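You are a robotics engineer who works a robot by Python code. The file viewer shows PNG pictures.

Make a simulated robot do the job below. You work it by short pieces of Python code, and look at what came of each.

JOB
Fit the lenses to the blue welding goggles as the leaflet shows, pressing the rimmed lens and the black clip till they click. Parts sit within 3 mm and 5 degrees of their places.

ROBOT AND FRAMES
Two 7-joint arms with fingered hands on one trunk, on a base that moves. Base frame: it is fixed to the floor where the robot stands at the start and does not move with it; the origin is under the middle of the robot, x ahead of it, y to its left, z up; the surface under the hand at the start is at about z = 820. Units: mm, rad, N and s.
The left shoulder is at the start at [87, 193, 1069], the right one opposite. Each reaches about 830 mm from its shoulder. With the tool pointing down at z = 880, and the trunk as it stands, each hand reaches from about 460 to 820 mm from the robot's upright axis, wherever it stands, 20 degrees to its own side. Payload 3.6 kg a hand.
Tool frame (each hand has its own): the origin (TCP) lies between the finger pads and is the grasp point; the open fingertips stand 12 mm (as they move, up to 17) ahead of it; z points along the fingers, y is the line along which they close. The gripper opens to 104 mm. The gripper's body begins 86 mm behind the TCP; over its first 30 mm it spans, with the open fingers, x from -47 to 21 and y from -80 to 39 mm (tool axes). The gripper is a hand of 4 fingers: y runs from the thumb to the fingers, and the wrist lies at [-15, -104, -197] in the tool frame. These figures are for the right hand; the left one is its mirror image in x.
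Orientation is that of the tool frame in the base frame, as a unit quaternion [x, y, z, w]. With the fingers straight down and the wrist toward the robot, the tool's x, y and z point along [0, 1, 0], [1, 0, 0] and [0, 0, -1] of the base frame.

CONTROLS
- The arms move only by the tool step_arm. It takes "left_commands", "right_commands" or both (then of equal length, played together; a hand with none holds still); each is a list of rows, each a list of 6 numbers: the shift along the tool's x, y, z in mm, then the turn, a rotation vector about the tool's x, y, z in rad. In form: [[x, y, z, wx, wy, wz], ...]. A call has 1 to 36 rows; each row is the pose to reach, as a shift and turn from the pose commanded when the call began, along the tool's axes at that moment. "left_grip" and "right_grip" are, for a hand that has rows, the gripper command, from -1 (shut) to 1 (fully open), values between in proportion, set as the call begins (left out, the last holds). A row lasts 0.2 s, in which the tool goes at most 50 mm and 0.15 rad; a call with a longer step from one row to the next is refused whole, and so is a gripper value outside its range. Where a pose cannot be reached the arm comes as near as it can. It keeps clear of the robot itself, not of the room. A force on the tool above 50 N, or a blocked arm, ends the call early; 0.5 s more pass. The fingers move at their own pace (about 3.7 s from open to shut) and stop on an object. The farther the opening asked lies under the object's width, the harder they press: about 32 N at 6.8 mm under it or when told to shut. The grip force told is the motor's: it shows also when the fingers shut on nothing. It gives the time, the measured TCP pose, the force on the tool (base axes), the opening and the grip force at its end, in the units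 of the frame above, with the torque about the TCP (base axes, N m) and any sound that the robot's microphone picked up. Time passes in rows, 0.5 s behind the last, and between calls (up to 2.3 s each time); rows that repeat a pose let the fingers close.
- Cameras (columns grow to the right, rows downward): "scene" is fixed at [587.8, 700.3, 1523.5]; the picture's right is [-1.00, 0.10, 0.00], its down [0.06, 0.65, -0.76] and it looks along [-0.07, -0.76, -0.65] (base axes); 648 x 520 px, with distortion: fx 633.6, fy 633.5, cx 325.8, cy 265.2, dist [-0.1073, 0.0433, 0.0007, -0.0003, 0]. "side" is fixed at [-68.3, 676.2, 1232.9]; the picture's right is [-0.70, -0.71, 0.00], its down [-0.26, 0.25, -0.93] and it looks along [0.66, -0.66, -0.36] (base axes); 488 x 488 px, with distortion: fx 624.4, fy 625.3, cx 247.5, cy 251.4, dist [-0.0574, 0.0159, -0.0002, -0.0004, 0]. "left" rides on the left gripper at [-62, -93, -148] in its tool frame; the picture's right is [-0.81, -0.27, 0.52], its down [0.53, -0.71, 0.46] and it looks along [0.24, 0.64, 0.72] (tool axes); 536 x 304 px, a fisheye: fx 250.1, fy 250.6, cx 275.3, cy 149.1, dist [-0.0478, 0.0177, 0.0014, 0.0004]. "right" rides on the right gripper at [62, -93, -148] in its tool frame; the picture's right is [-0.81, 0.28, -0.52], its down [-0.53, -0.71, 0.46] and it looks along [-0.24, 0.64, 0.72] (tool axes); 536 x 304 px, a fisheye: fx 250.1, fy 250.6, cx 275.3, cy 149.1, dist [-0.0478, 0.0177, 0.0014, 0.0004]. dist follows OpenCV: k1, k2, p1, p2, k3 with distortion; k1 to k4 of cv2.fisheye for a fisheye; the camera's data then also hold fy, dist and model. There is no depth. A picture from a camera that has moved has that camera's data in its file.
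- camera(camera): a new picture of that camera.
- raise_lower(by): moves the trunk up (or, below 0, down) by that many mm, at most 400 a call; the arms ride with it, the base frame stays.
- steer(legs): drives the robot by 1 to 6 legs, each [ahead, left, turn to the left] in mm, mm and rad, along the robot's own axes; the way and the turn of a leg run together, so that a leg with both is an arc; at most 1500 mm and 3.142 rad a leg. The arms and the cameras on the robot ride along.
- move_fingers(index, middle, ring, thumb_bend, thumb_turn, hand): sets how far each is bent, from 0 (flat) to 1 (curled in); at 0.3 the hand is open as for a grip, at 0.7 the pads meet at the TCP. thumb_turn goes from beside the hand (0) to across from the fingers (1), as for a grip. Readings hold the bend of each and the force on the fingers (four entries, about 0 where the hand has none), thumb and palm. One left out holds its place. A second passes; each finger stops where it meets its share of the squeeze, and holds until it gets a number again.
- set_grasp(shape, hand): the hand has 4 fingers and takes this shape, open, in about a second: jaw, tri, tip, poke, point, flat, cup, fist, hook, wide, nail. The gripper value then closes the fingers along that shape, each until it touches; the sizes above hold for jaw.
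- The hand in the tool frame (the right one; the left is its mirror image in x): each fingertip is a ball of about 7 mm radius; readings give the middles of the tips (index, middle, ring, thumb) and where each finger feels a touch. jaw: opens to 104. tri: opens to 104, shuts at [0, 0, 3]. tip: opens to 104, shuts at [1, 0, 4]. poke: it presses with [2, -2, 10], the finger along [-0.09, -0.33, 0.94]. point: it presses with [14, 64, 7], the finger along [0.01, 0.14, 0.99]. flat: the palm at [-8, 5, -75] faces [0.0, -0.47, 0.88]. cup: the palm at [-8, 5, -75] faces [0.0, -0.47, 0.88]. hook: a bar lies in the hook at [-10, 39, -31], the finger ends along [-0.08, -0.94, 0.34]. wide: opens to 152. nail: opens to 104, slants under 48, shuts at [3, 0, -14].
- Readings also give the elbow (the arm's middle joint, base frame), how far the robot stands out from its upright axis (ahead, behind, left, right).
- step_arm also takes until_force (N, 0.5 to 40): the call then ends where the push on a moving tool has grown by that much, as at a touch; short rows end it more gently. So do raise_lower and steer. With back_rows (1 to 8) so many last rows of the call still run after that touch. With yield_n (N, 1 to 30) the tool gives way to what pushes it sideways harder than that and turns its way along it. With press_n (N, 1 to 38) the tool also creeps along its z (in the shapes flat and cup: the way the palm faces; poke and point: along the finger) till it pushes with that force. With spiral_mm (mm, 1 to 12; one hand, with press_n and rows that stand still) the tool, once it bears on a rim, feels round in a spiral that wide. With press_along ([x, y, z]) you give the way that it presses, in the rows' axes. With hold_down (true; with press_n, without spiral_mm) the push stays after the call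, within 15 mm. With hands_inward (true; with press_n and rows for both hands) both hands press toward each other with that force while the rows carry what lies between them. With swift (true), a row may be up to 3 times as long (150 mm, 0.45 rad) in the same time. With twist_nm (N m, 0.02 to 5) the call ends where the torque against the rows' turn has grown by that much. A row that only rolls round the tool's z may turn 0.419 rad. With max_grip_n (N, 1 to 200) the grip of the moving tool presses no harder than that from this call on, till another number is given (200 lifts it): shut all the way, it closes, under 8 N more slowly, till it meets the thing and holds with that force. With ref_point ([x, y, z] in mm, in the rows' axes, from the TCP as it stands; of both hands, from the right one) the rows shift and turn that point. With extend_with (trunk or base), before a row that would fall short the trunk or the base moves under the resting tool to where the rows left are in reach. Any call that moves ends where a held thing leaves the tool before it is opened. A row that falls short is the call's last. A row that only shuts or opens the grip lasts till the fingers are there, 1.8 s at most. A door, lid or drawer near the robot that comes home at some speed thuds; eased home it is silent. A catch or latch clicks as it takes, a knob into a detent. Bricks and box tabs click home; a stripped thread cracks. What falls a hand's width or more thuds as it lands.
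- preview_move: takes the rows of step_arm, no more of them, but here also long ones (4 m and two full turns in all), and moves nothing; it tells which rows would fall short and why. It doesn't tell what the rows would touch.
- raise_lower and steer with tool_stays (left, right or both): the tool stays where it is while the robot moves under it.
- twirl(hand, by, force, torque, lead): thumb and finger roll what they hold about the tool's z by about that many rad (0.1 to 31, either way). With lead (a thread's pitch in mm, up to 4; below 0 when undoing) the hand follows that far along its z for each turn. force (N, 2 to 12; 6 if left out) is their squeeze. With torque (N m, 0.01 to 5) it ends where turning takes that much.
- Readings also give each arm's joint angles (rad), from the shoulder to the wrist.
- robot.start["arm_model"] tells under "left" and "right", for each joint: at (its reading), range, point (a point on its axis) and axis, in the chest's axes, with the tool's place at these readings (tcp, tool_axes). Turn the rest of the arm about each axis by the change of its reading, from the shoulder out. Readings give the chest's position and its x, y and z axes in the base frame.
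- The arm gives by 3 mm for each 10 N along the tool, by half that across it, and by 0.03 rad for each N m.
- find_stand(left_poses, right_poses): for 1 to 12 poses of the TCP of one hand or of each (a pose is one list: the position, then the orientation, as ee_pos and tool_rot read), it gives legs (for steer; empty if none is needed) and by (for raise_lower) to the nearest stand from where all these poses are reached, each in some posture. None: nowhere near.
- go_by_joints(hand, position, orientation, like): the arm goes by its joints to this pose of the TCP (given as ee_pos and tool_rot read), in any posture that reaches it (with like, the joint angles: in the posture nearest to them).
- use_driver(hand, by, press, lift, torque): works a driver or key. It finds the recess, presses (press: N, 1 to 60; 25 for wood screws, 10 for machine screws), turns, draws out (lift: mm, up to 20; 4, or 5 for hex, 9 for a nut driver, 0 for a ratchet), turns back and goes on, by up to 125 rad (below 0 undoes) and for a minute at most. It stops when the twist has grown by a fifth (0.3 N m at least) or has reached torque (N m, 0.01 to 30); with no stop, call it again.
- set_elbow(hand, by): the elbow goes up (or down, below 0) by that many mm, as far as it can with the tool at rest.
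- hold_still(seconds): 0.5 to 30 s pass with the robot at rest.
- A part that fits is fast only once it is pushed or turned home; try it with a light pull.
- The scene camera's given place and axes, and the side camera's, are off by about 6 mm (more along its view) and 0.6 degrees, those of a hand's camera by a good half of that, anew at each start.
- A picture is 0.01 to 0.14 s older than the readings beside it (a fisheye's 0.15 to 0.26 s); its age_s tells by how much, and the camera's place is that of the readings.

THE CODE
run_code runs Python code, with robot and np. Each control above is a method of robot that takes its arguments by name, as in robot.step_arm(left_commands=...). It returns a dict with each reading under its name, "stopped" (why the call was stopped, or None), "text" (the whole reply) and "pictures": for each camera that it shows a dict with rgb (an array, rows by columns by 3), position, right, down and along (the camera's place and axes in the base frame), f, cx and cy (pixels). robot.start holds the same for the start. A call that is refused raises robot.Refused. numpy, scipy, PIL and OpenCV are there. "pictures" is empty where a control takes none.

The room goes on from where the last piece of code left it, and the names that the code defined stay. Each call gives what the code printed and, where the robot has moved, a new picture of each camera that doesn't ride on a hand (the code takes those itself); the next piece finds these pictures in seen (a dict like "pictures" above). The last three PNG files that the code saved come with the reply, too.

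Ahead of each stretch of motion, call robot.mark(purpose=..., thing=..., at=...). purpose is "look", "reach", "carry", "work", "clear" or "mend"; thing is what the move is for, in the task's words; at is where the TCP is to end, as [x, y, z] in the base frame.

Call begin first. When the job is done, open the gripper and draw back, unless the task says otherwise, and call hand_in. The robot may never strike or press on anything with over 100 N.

Request:
begin()

```text
The code runs in /workdir/runs/start0.
clock: 0.0
left_ee_pos: [399.3, 259.6, 1132.1]
left_tool_rot: [0.707, 0.707, 0.0, -0.001]
left_ft_force: [0.4, -0.3, 0.1]
left_wrist_torque: [0.0, 0.01, 0.0]
left_gripper_width: 103.7
left_grasp_force: 0.0
left_shape: jaw
left_bend: [0.3, 0.3, 0.3, 0.3, 0.97]
left_finger forces: [0.1, 0.1, 0.0, 0.1, 0.0, 0.0]
left_fingertips: [[-6.7, 58.1, 2.9], [11.4, 58.9, 3.5], [27.4, 59.7, -0.3], [-0.2, -58.4, 1.6]]
left_joint angles: [0.665, 2.047, 0.681, 2.126, 1.93, -1.403, 0.81]
left_elbow: [99.4, 460.6, 1226.2]
right_ee_pos: [417.1, -44.4, 1153.2]
right_tool_rot: [0.707, 0.707, 0.001, -0.001]
right_ft_force: [0.5, 0.0, -0.1]
right_wrist_torque: [0.02, -0.02, 0.01]
right_gripper_width: 103.8
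right_grasp_force: 0.1
right_shape: jaw
right_bend: [0.3, 0.3, 0.3, 0.3, 0.97]
right_finger forces: [0.1, 0.0, 0.1, 0.1, 0.0, 0.0]
right_fingertips: [[6.5, 57.5, 2.9], [-11.6, 58.9, 3.4], [-28.2, 58.4, 0.8], [0.1, -58.5, 2.0]]
right_joint angles: [2.651, 0.48, -1.077, 1.951, -1.555, 2.011, -1.703]
right_elbow: [333.2, -314.2, 1213.6]
trunk travel left (down, up): [-298.0, 238.0]
robot x, y, heading: [-1.8, -2.6, -0.005]
stands out: [494.0, 285.0, 539.0, 384.0]
chest position: [70.9, 0.2, 1079.4]
chest axes: [[0.8255, 0.0, -0.5644], [0.0, 1.0, 0.0], [0.5644, 0.0, 0.8255]]
at 0 s; pictures: scene, side
```

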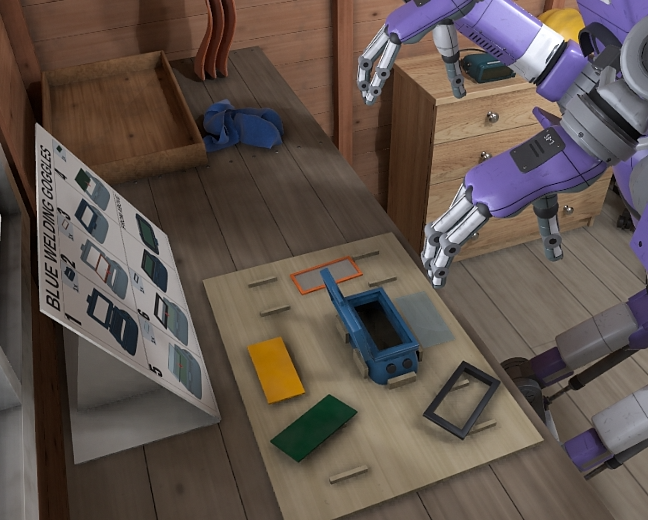

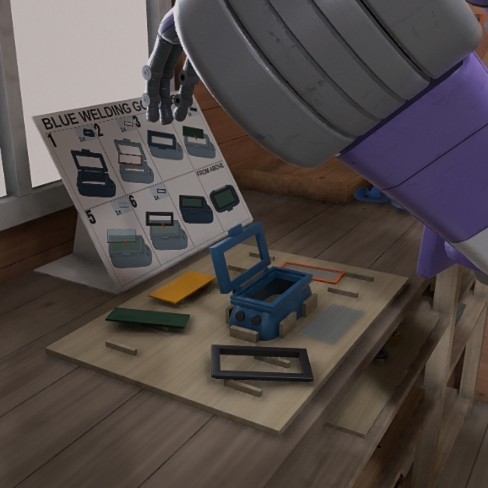

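```python
from PIL import Image
import cv2, json
def save(p,name,scale=1,box=None):
    im=Image.fromarray(np.asarray(p['rgb']).astype('uint8'))
    if box: im=im.crop(box)
    im=im.resize((int(im.width*scale),int(im.height*scale)),Image.LANCZOS)
    im.save(name)
P={}
for c in ['scene','side','left','right']:
    r=robot.camera(camera=c); P[c]=r['pictures'][c]
    print(c,{k:v for k,v in P[c].items() if k!='rgb'})
save(P['left'],'l.png',2.5);save(P['right'],'r.png',2.5)
save(P['side'],'s.png',5,(20,90,270,300))
print(robot.start.keys()); print(robot.start['arm_model'])
```

```text
scene {'position': array([ 587.8,  700.3, 1523.5]), 'right': array([-0.9953,  0.0967,  0.    ]), 'down': array([ 0.0629,  0.6477, -0.7593]), 'along': array([-0.0734, -0.7557, -0.6508]), 'f': 633.6, 'cx': 325.8, 'cy': 265.2, 'fy': 633.5, 'dist': array([-0.1073,  0.0433,  0.0007, -0.0003,  0.    ]), 'model': 'radial', 'age_s': 0.099}
side {'position': array([ -68.3,  676.2, 1232.9]), 'right': array([-0.7027, -0.7115,  0.    ]), 'down': array([-0.2554,  0.2522, -0.9334]), 'along': array([ 0.6641, -0.6558, -0.3589]), 'f': 624.4, 'cx': 247.5, 'cy': 251.4, 'fy': 625.3, 'dist': array([-0.0574,  0.0159, -0.0002, -0.0004,  0.    ]), 'model': 'radial', 'age_s': 0.053}
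left {'position': array([ 306.9,  198. , 1278. ]), 'right': array([-0.2756, -0.8105, -0.5168]), 'down': array([-0.714 ,  0.5326, -0.4544]), 'along': array([ 0.6435,  0.2438, -0.7255]), 'f': 250.1, 'cx': 275.3, 'cy': 149.1, 'fy': 250.6, 'dist': array([-0.0478,  0.0177,  0.0014,  0.0004]), 'model': 'fisheye', 'age_s': 0.213}
right {'position': array([ 323.9,   18.3, 1300.2]), 'right': array([ 0.2747, -0.8108,  0.5168]), 'down': array([-0.7123, -0.5327, -0.457 ]), 'along': array([ 0.6458, -0.2425, -0.724 ]), 'f': 250.1, 'cx': 275.3, 'cy': 149.1, 'fy': 250.6, 'dist': array([-0.0478,  0.0177,  0.0014,  0.0004]), 'model': 'fisheye', 'age_s': 0.236}
dict_keys(['stopped', 'text', 'clock', 'left_ee_pos', 'left_tool_rot', 'left_ft_force', 'left_wrist_torque', 'left_gripper_width', 'left_grasp_force', 'left_shape', 'left_bend', 'left_finger forces', 'left_fingertips', 'left_joint angles', 'left_elbow', 'right_ee_pos', 'right_tool_rot', 'right_ft_force', 'right_wrist_torque', 'right_gripper_width', 'right_grasp_force', 'right_shape', 'right_bend', 'right_finger forces', 'right_fingertips', 'right_joint angles', 'right_elbow', 'trunk travel left (down, up)', 'robot x, y, heading', 'stands out', 'chest position', 'chest axes', 'pictures', 'arm_model'])
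{'left': {'at': [0.6648, 2.04692, 0.6805, 2.12511, 1.93068, -1.40342, 0.80913], 'range': [[-1.15192, 2.96706], [-0.40143, 2.56563], [-2.56563, 2.56563], [0.03491, 2.51327], [-2.86234, 2.86234], [-2.00713, 2.00713], [-3.00197, 3.00197]], 'point': [[20.0, 124.6, 0.0], [20.0, 192.6, 0.0], [-6.5, 275.8, 33.8], [-60.4, 461.5, 139.4], [-28.7, 413.4, 217.0], [44.8, 273.8, 332.9], [96.9, 273.8, 315.4]], 'axis': [[0.0, -1.0, 0.0], [0.7871, 0.0, 0.6169], [0.2827, -0.8888, -0.3607], [0.9214, 0.3562, -0.1556], [-0.3756, 0.713, -0.5921], [-0.2309, -0.6907, -0.6853], [-0.9476, -0.0002, 0.3195]], 'slides': [False, False, False, False, False, False, False], 'tcp': [242.4, 258.8, 229.1], 'tool_axes': [[-0.0004, 1.0, -0.0006], [0.8254, 0.0007, 0.5645], [0.5645, -0.0003, -0.8254]]}, 'right': {'at': [2.65168, 0.47962, -1.07739, 1.95075, -1.55561, 2.00975, -1.70327], 'range': [[-1.15192, 2.96706], [-0.40143, 2.56563], [-2.56563, 2.56563], [0.03491, 2.51327], [-2.86234, 2.86234], [-2.00713, 2.00713], [-3.00197, 3.00197]], 'point': [[20.0, -124.6, 0.0], [20.0, -192.6, 0.0], [59.1, -235.8, 73.3], [143.6, -313.8, 261.2], [118.8, -235.2, 311.7], [47.3, -59.6, 360.6], [99.4, -59.5, 343.0]], 'axis': [[0.0, -1.0, 0.0], [0.8824, 0.0, -0.4705], [0.4174, -0.4614, 0.7829], [-0.88, -0.4202, 0.2216], [-0.3653, 0.8968, 0.2497], [-0.3169, 0.1324, -0.9392], [0.9476, 0.0011, -0.3196]], 'slides': [False, False, False, False, False, False, False], 'tcp': [244.8, -44.3, 256.7], 'tool_axes': [[-0.0009, 1.0, 0.0007], [0.8255, 0.0004, 0.5644], [0.5644, 0.0011, -0.8255]]}}
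at 0 s; pictures: l.png, r.png, s.png
```

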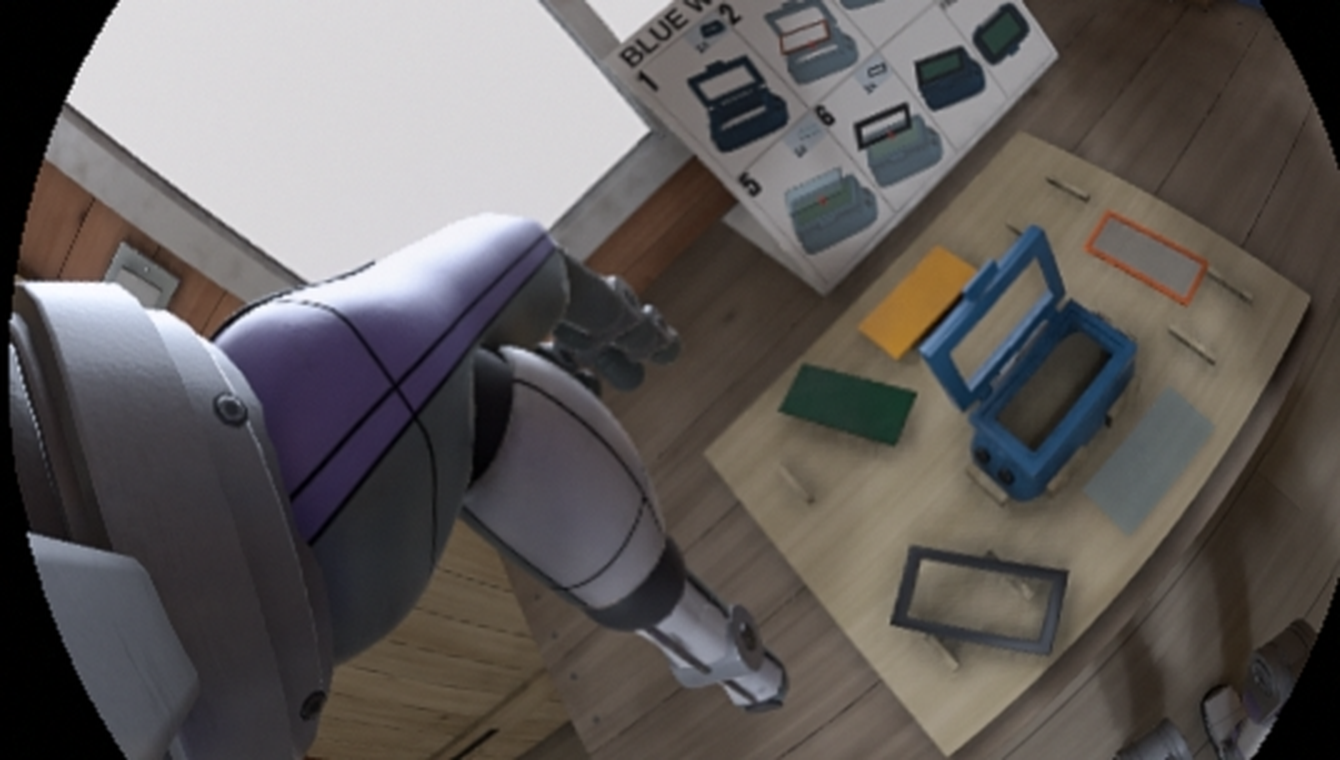

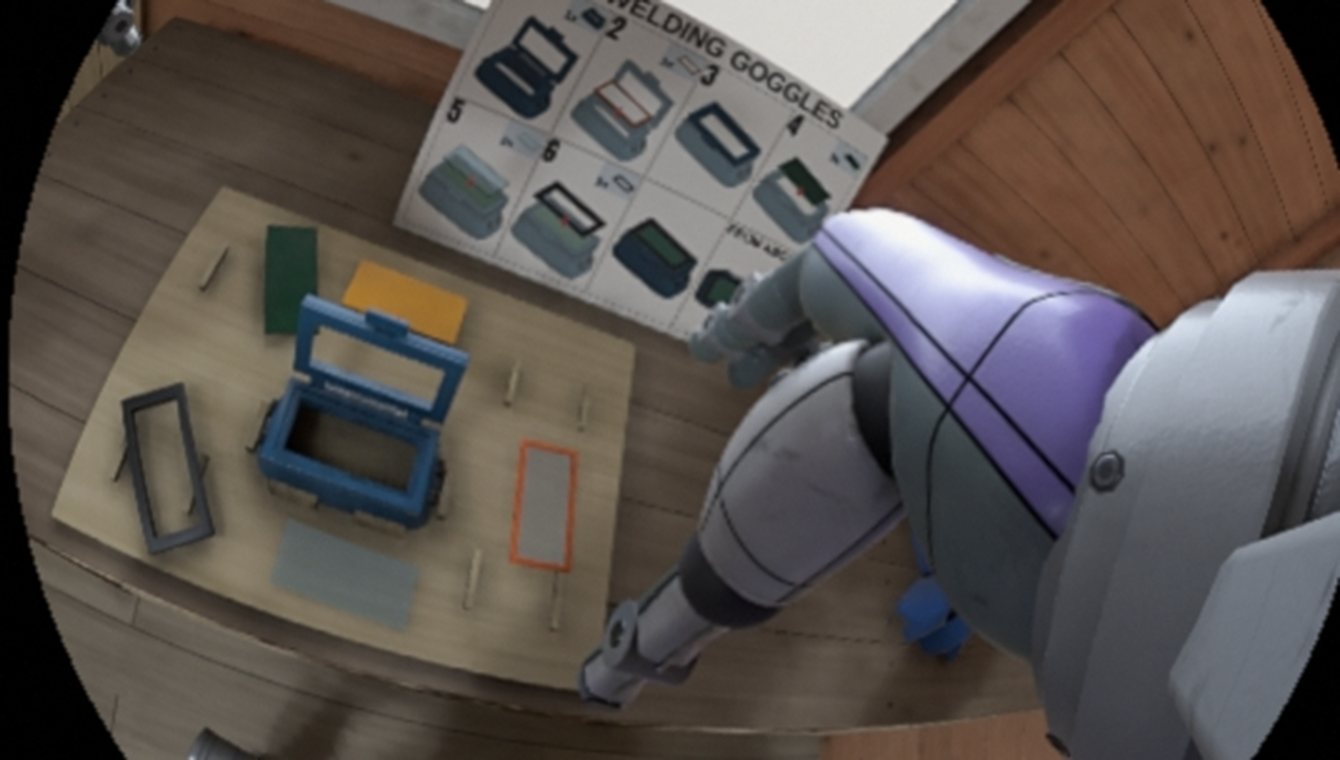

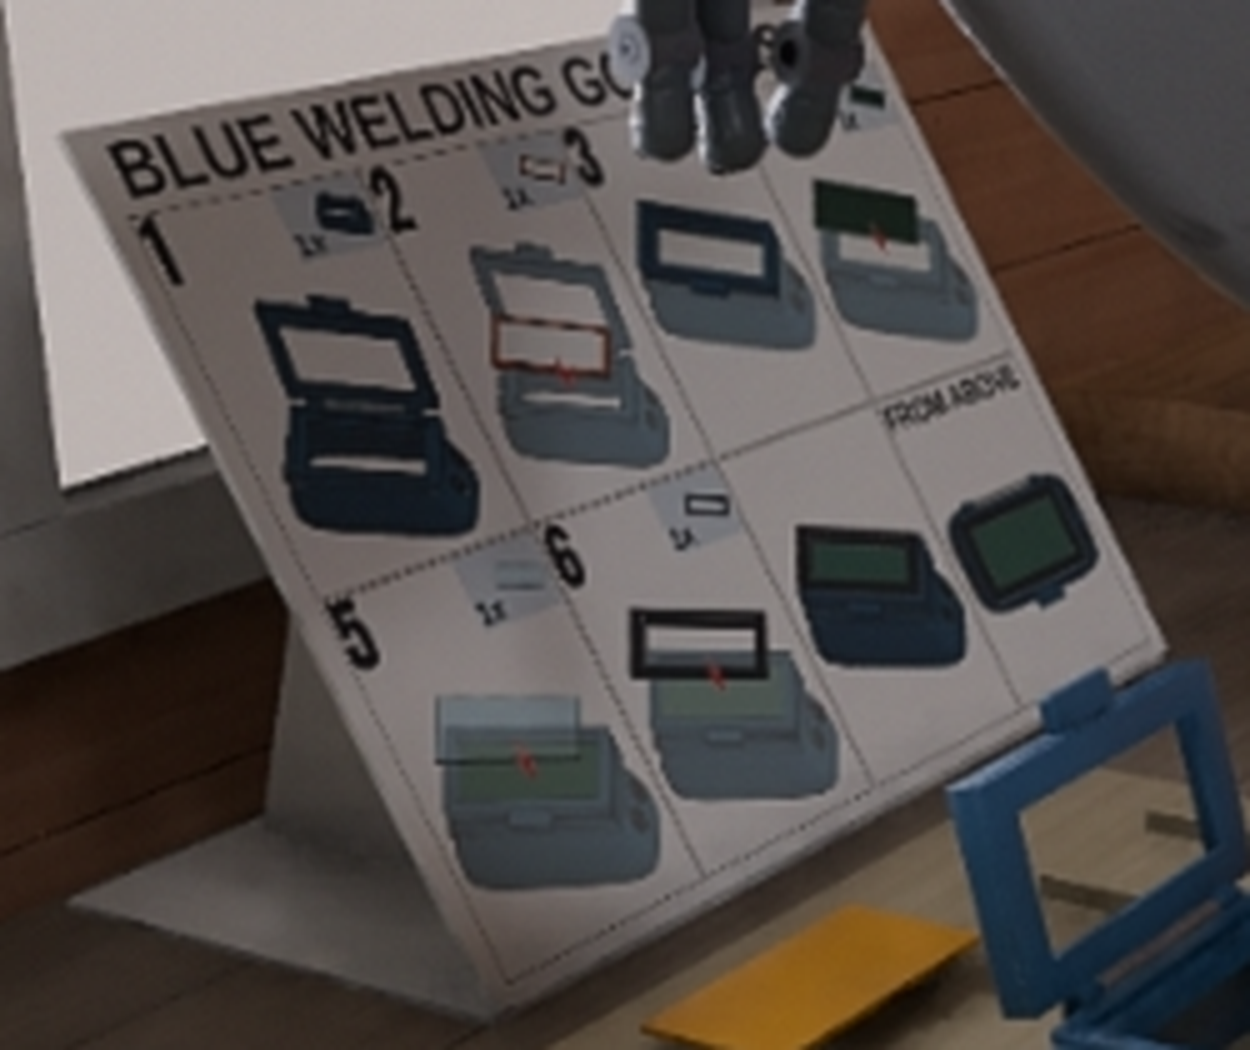

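```python
def avg(c,n=6):
    ps=[robot.camera(camera=c)['pictures'][c] for i in range(n)]
    p=dict(ps[-1]); p['rgb']=np.mean([np.asarray(q['rgb']).astype(float) for q in ps],0)
    return p
P={c:avg(c) for c in ['scene','side','left','right']}
P0=dict(P)
save(P['scene'],'a.png',4,(190,220,550,520))
save(P['side'],'b.png',4,(40,210,420,440))
save(P['right'],'c.png',5,(10,60,270,290))
r=robot.camera(camera='left');print(r['text'])
```

```text
taken
at 0 s; pictures: a.png, b.png, c.png
```

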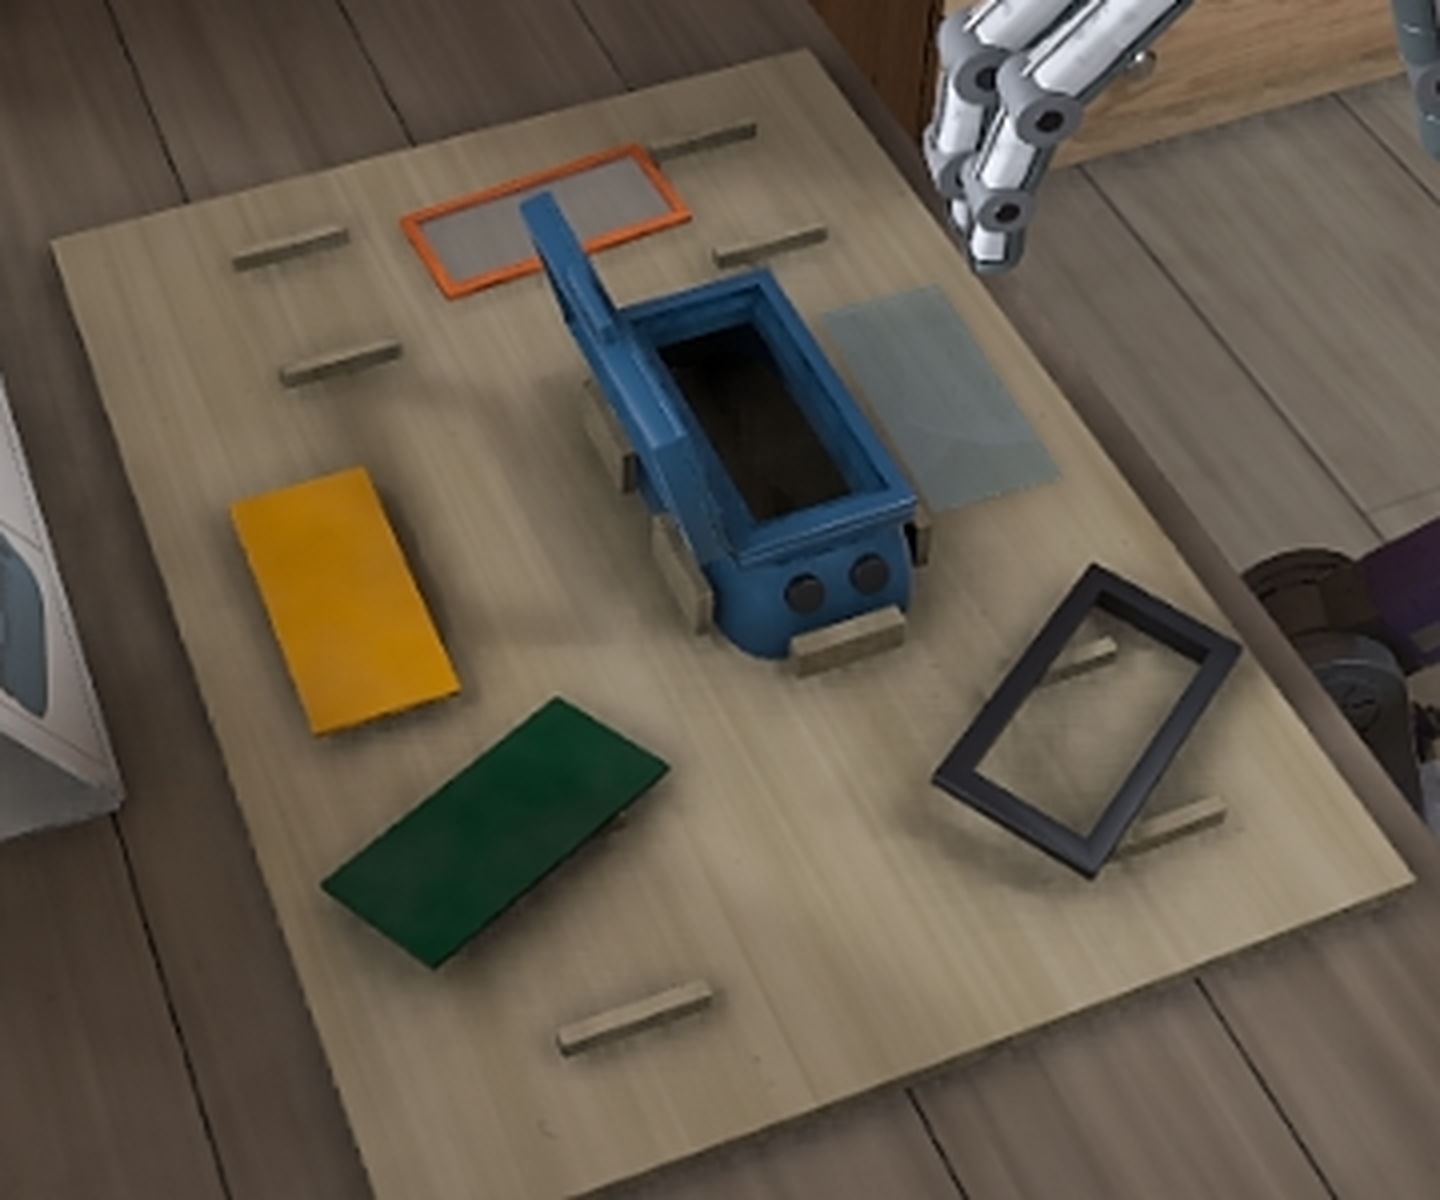

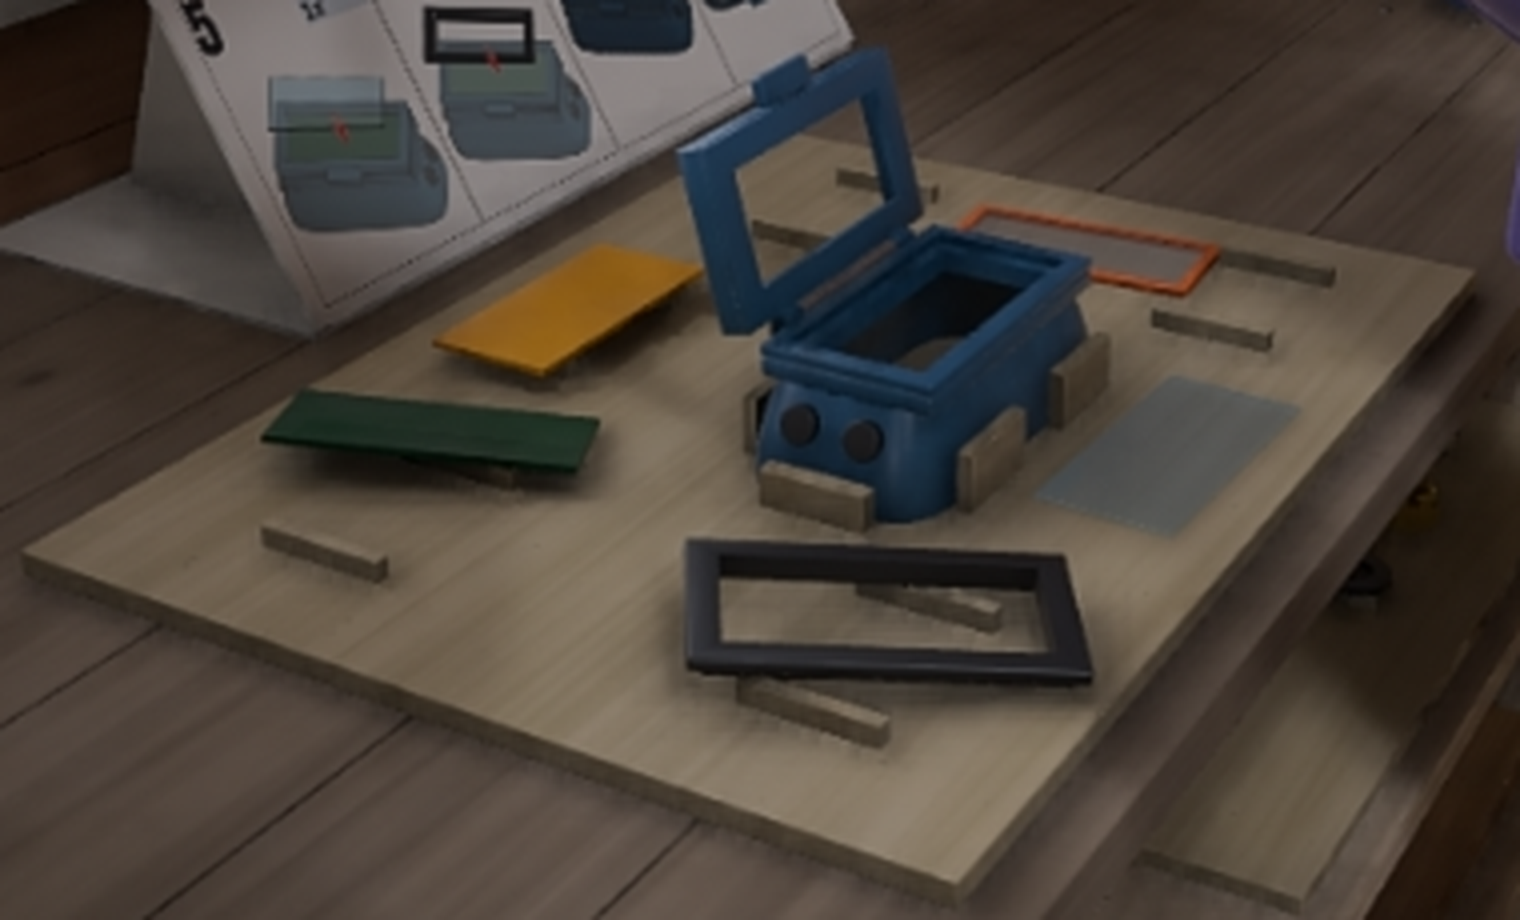

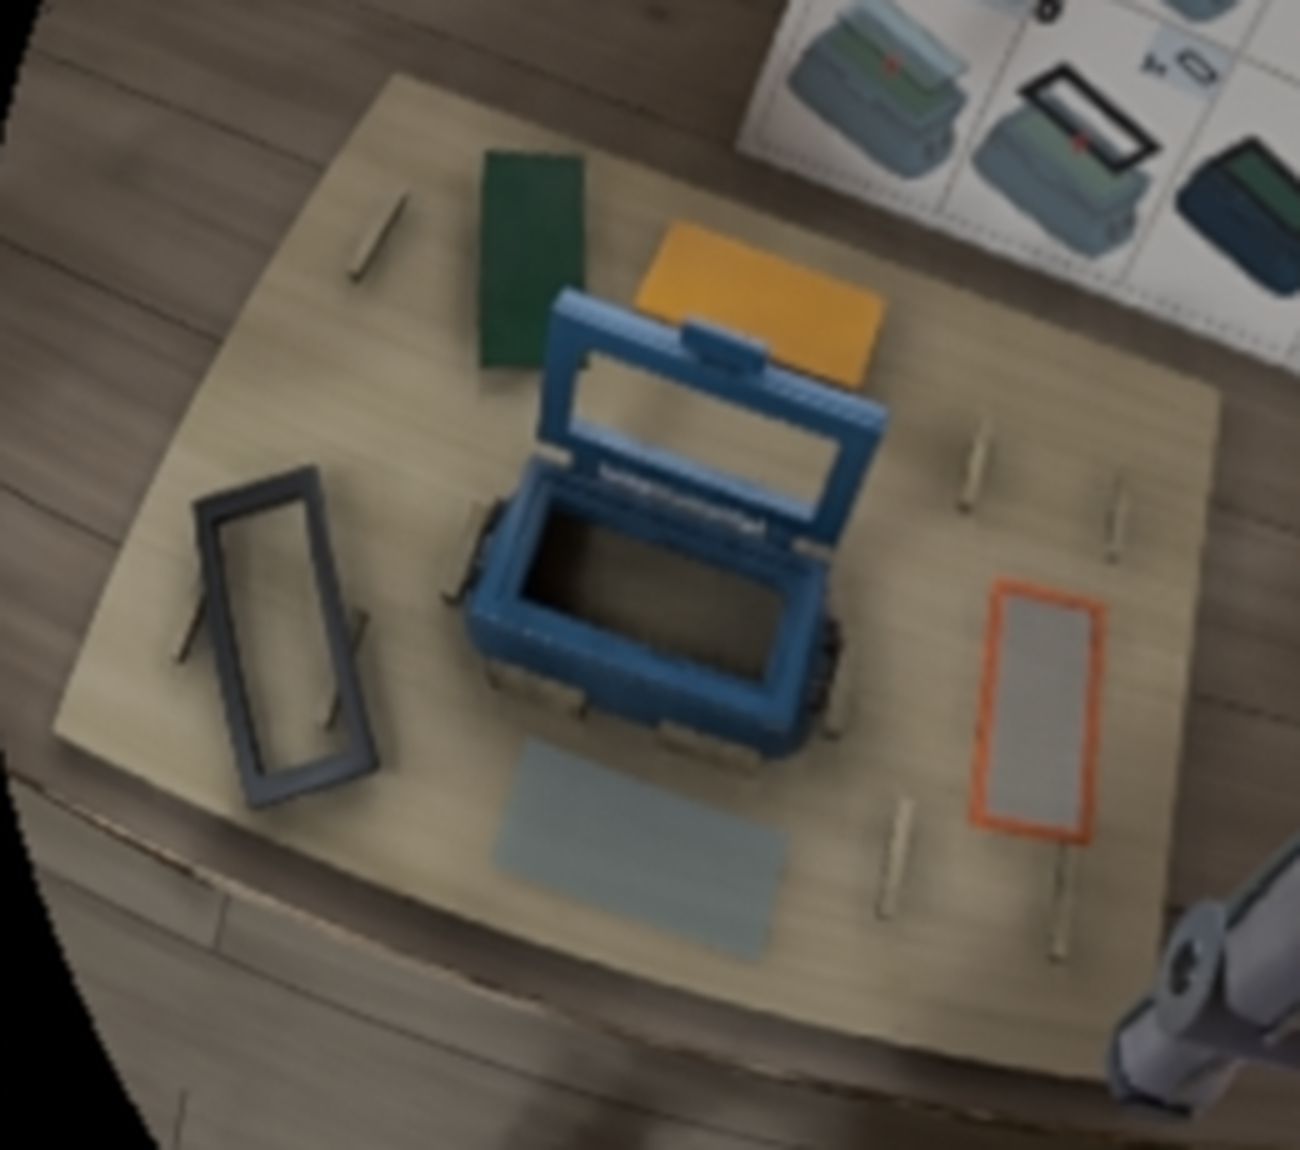

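```python
from scipy.spatial.transform import Rotation as Rot
from scipy.optimize import least_squares
def camR(p):
    R=np.array([p['right'],p['down'],p['along']],float)
    u,s,v=np.linalg.svd(R); return u@v
def proj(p,X):
    X=np.asarray(X,float); sh=X.shape[:-1]; X=X.reshape(-1,3)
    c=(X-p['position'])@camR(p).T
    d=p['dist']
    if p['model']=='fisheye':
        r=np.hypot(c[:,0],c[:,1])+1e-12; th=np.arctan2(r,c[:,2])
        td=th*(1+d[0]*th**2+d[1]*th**4+d[2]*th**6+d[3]*th**8)
        x=c[:,0]/r*td;y=c[:,1]/r*td
    else:
        a=c[:,0]/c[:,2];b=c[:,1]/c[:,2];r2=a*a+b*b
        k=1+d[0]*r2+d[1]*r2**2+d[4]*r2**3
        x=a*k+2*d[2]*a*b+d[3]*(r2+2*a*a); y=b*k+d[2]*(r2+2*b*b)+2*d[3]*a*b
    return np.stack([p['f']*x+p['cx'],p['fy']*y+p['cy']],-1).reshape(*sh,2)
def ray(p,uv):
    K=np.array([[p['f'],0,p['cx']],[0,p['fy'],p['cy']],[0,0,1]])
    uv=np.array(uv,float).reshape(-1,1,2)
    if p['model']=='fisheye': n=cv2.fisheye.undistortPoints(uv,K,np.array(p['dist'],float))
    else: n=cv2.undistortPoints(uv,K,np.array(p['dist'],float))
    n=np.c_[n.reshape(-1,2),np.ones(len(uv))]@camR(p)
    return n/np.linalg.norm(n,axis=1,keepdims=True)
def onz(p,uv,z):
    d=ray(p,uv); return p['position']+d*((z-p['position'][2])/d[:,2])[:,None]
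def top(p,z,x0,x1,y0,y1,s=3,grid=20):
    # up=+x, left=+y
    xs=np.arange(x1,x0,-1/s); ys=np.arange(y1,y0,-1/s)
    X,Y=np.meshgrid(xs,ys,indexing='ij')
    uv=proj(p,np.stack([X,Y,X*0+z],-1)).astype('float32')
    im=cv2.remap(np.asarray(p['rgb']).astype('float32'),uv[...,0],uv[...,1],cv2.INTER_CUBIC)
    im=np.ascontiguousarray(np.clip(255*(np.clip(im,0,255)/255)**0.75,0,255).astype('uint8'))
    if grid:
        for x in range(int(np.ceil(x0/grid))*grid,int(x1),grid):
            r=int((x1-x)*s); cv2.line(im,(0,r),(8,r),(255,255,0),1); cv2.putText(im,str(x),(10,r+4),0,0.35,(255,255,0),1)
            for y in range(int(np.ceil(y0/grid))*grid,int(y1),grid):
                cv2.circle(im,(int((y1-y)*s),r),1,(255,255,0),-1)
        for y in range(int(np.ceil(y0/grid))*grid,int(y1),grid):
            c=int((y1-y)*s); cv2.putText(im,str(y),(c-10,12),0,0.35,(255,255,0),1)
    return im
ims=[top(P[c],830,300,720,-170,350,1.6,40) for c in P]
Image.fromarray(np.vstack([np.hstack(ims[:2]),np.hstack(ims[2:])])).save('a.png')
save(P['left'],'b.png',5,(270,40,536,304))
```

```text
at 0 s; pictures: a.png, b.png
```

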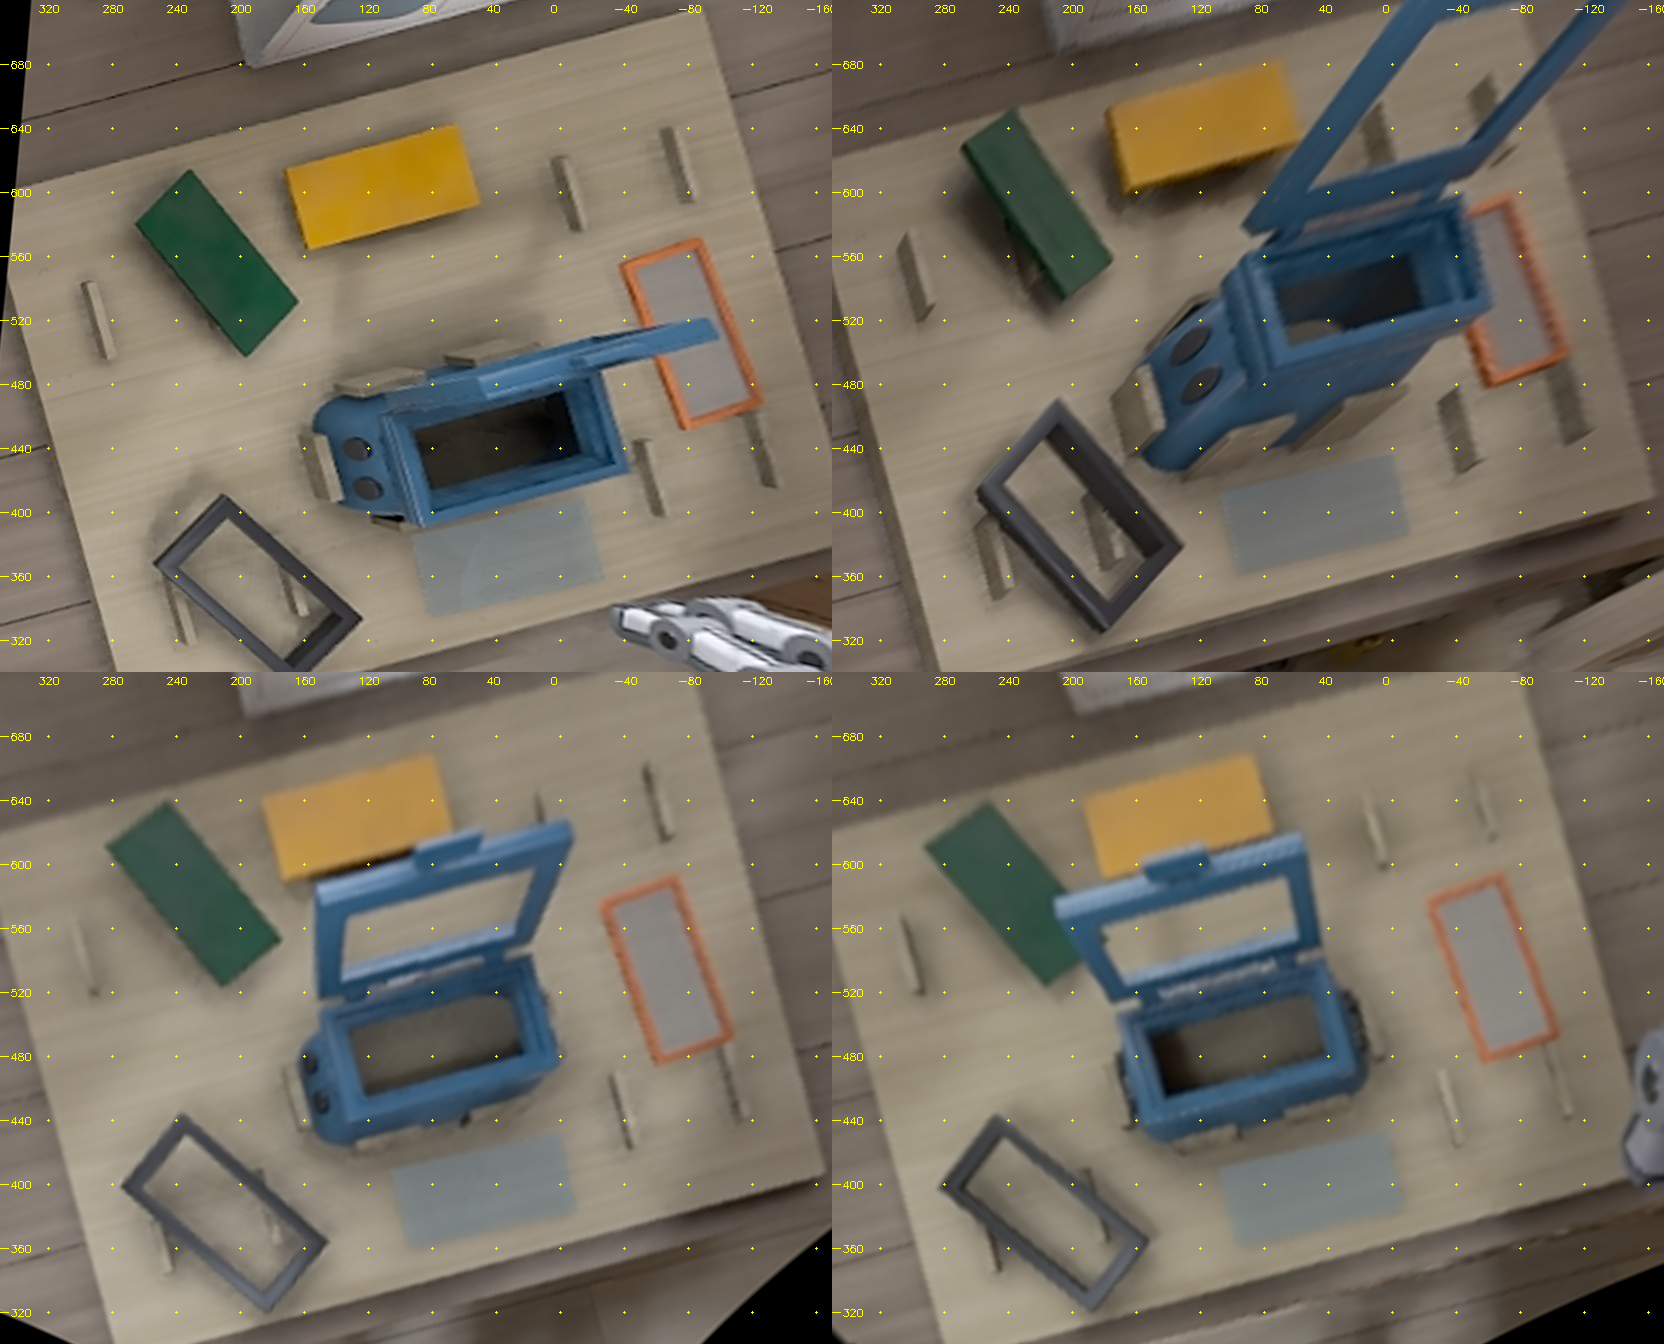

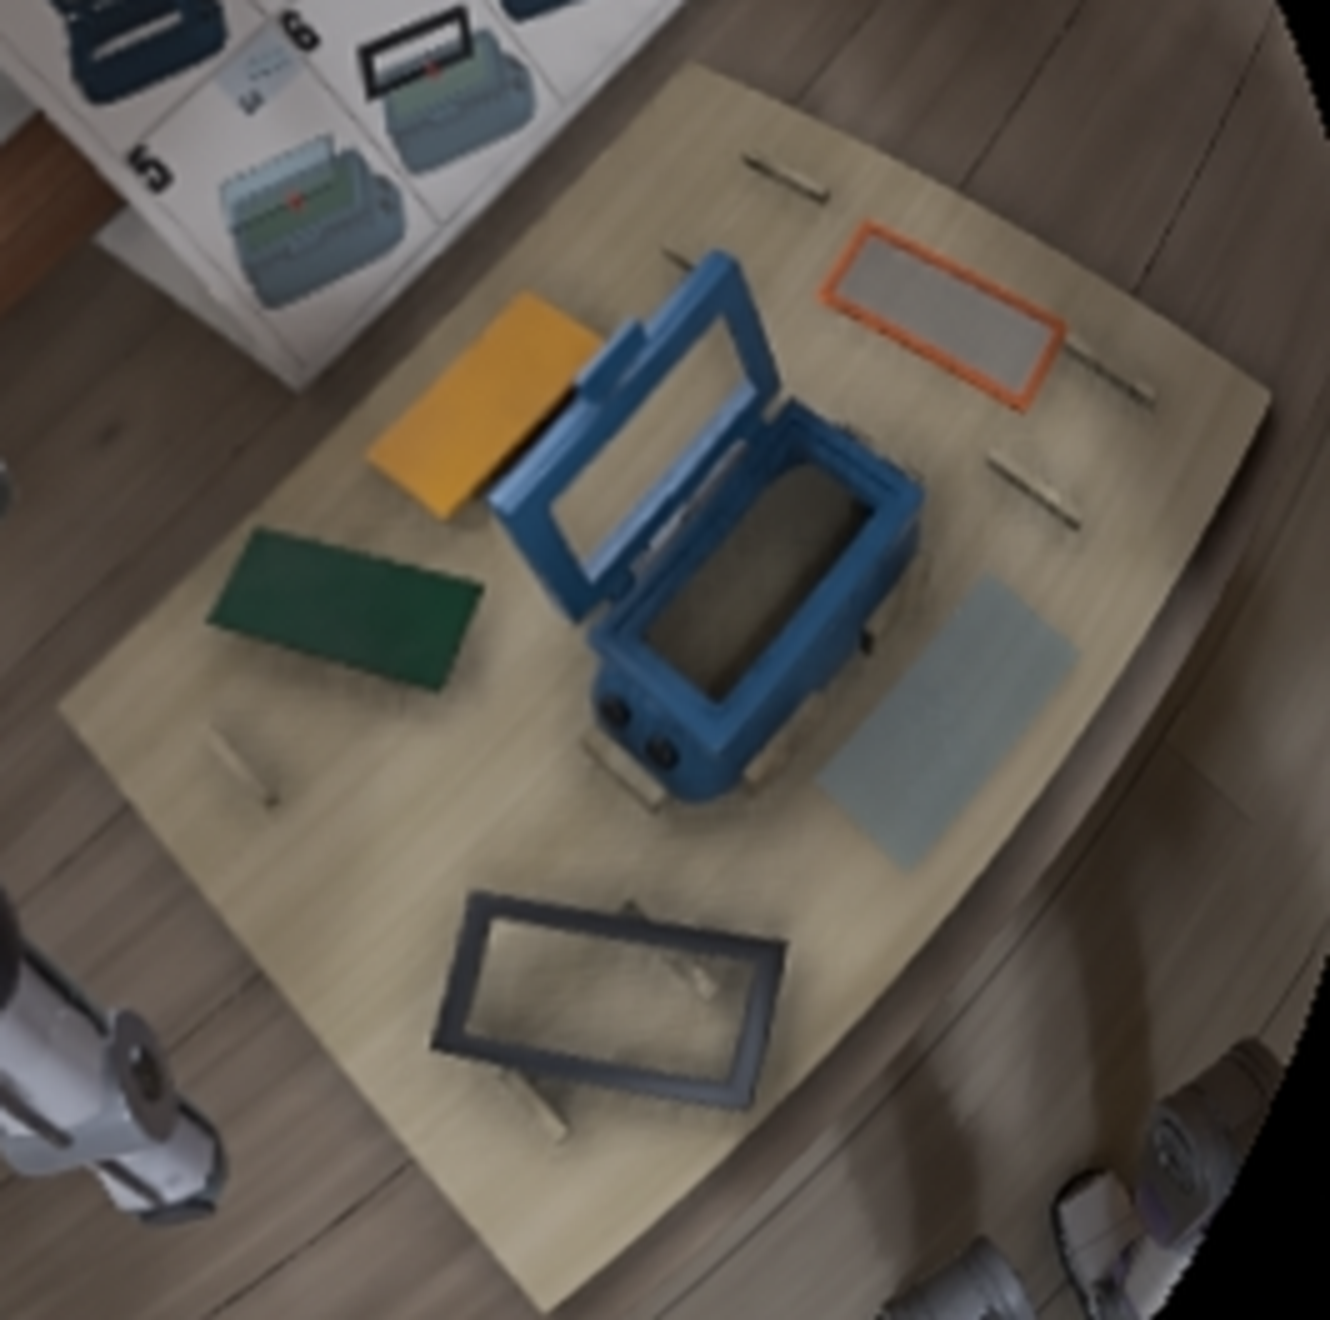

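```python
obs={'scene':(4,(190,220),dict(FR=(51,242),NR=(806,48),NL=(1415,880),A=(449,296),B=(401,220),C=(638,144),D=(691,215),G1=(321,885),G2=(557,697),G3=(670,767),G4=(434,967),K1=(933,778),K2=(1094,563),K3=(1243,647),K4=(1093,875),L2=(820,315),L3=(937,285),L4=(1062,478),Y1=(315,735),Y2=(229,505),Y3=(362,467),Y4=(461,689))),
'side':(4,(40,210),dict(FL=(22,553),NL=(958,885),NR=(1476,270),B=(979,206),C=(1220,245),D=(1186,291),G1=(303,390),G2=(600,418),G3=(579,469),G4=(262,436),K1=(686,540),K2=(1064,555),K3=(1093,675),K4=(686,662),L1=(1035,497),L2=(1176,374),L3=(1302,407),L4=(1174,537),Y1=(433,343),Y2=(602,244),Y4=(543,373))),
'right':(5,(10,60),dict(FL=(397,72),FR=(1220,390),NL=(52,728),A=(995,579),B=(1107,602),C=(1091,845),D=(970,826),G1=(584,155),G4=(485,151),G3=(480,368),K1=(316,464),K2=(380,767),K3=(250,809),K4=(192,502),L1=(528,738),L2=(792,836),L3=(760,964),L4=(490,862),Y1=(677,221),Y2=(887,299))),
'left':(5,(270,40),dict(FR=(692,60),NR=(1272,394),NL=(545,1314),FL=(58,708),A=(819,295),B=(868,222),C=(1068,326),D=(1024,412),G1=(257,528),G2=(485,586),G3=(440,691),G4=(207,622),K1=(472,890),K2=(789,941),K3=(750,1110),K4=(431,1048),L1=(814,778),L2=(988,571),L3=(1083,655),L4=(911,875),Y1=(367,457),Y2=(525,290),Y4=(444,520)))}
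O={c:{k:(np.array(v)+.5)/s-.5+o for k,v in d.items()} for c,(s,o,d) in obs.items()}
names=sorted({k for c in O for k in O[c]}); cams=list(O)
def adj(p,d):
    # d: shift and turn in the camera's own axes
    q=dict(p); R=camR(p); q['position']=p['position']+np.array(d[:3])@R
    R2=Rot.from_rotvec(d[3:6]).as_matrix().T@R
    q['right'],q['down'],q['along']=R2; return q
X0=np.array([np.mean([onz(P0[c],O[c][k],830)[0] for c in O if k in O[c]],0) for k in names])
sig={'scene':(4,0.007),'side':(4,0.007),'left':(2.2,0.004),'right':(2.2,0.004)}
def res(v):
    D=v[:24].reshape(4,6); X=v[24:].reshape(-1,3); r=[]
    for i,c in enumerate(cams):
        q=adj(P0[c],D[i])
        ks=list(O[c]); r+=list(((proj(q,X[[names.index(k) for k in ks]])-np.array([O[c][k] for k in ks]))/0.4).ravel())
        r+=list(D[i,:3]/sig[c][0])+list(D[i,3:]/sig[c][1])
    return np.array(r)
s=least_squares(res,np.r_[np.zeros(24),X0.ravel()],x_scale='jac')
np.set_printoptions(precision=3,suppress=True,linewidth=150)
DC={c:s.x[6*i:6*i+6] for i,c in enumerate(cams)};print(DC,np.sqrt(np.mean(s.fun**2)))
PT=dict(zip(names,s.x[24:].reshape(-1,3)))
for k in PT: print(k,PT[k].round(1))
for g in [['A','B','C','D'],['G1','G2','G3','G4'],['K1','K2','K3','K4'],['L1','L2','L3','L4'],['Y1','Y2','Y3','Y4'],['FL','FR','NR','NL']]:
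    Q=np.array([PT[k] for k in g]); E=np.roll(Q,-1,0)-Q
    print(g,Q.mean(0),np.linalg.norm(E,axis=1),np.degrees(np.arctan2(E[:,1],E[:,0])))
```

```text
{'scene': array([-5.258,  3.164,  3.226, -0.008, -0.013,  0.011]), 'side': array([1.426, 0.942, 0.982, 0.   , 0.001, 0.002]), 'right': array([ 0.634,  0.836, -0.892, -0.002, -0.002, -0.001]), 'left': array([-1.652,  0.532, -0.732, -0.003, -0.001, -0.001])} 0.5579125147038001
A [573.8 -22.  833.2]
B [591.  -68.9 833. ]
C [ 489.6 -104.3  834.1]
D [472.6 -57.9 833.2]
FL [614.  366.1 828.9]
FR [733.  -75.7 829.8]
G1 [631.5 246.4 839.9]
G2 [550.8 176.1 832.8]
G3 [517.6 212.8 838.8]
G4 [598.4 283.4 846.9]
K1 [437.  236.3 853.3]
K2 [361.3 147.6 843.3]
K3 [317.8 185.  836.6]
K4 [393.8 274.1 846.7]
L1 [407.8 107.5 830.3]
L2 [431.1   2.2 831.5]
L3 [381.8  -8.5 831.6]
L4 [357.8  96.2 830.5]
NL [286.7 277.  828.9]
NR [ 407.  -165.5  829.5]
Y1 [631.9 188.4 839.2]
Y2 [659.6  84.8 840.3]
Y3 [  1055.9 -15015.5 -15468.2]
Y4 [582.8 175.6 839.8]
['A', 'B', 'C', 'D'] [531.743 -63.273 833.369] [ 49.981 107.405  49.456 107.354] [ -69.9   -160.723  110.055   19.559]
['G1', 'G2', 'G3', 'G4'] [574.591 229.676 839.558] [107.277  49.749 107.663  50.16 ] [-138.979  132.134   41.174  -48.237]
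['K1', 'K2', 'K3', 'K4'] [377.462 210.759 844.985] [117.039  57.821 117.544  57.688] [-130.457  139.291   49.479  -41.211]
['L1', 'L2', 'L3', 'L4'] [394.623  49.332 830.972] [107.84   50.481 107.46   51.173] [ -77.488 -167.703  102.881   12.728]
['Y1', 'Y2', 'Y3', 'Y4'] [  732.57  -3641.692 -3237.2  ] [  107.301 22229.314 22292.25     50.765] [-75.043 -88.497  91.784  14.694]
['FL', 'FR', 'NR', 'NL'] [510.172 100.461 829.281] [457.526 338.119 458.581 339.189] [ -74.934 -164.601  105.2     15.22 ]
at 0 s; pictures: none, as the robot has not moved
```

```python
def savg(p,name,scale,box,g=0.65):
    a=np.clip(255*(np.clip(p['rgb'],0,255)/255)**g,0,255).astype('uint8')
    im=Image.fromarray(a).crop(box); im=im.resize((int(im.width*scale),int(im.height*scale)),Image.BICUBIC); im.save(name); return im
savg(P0['scene'],'a.png',10,(310,260,430,395))
savg(P0['side'],'b.png',10,(200,215,325,345))
a=savg(P0['left'],'c.png',8,(360,85,465,205)); b=savg(P0['right'],'c.png',8,(92,105,197,225))
Image.fromarray(np.hstack([np.array(a),np.array(b)])).save('c.png')
```

```text
at 0 s; pictures: a.png, b.png, c.png
```

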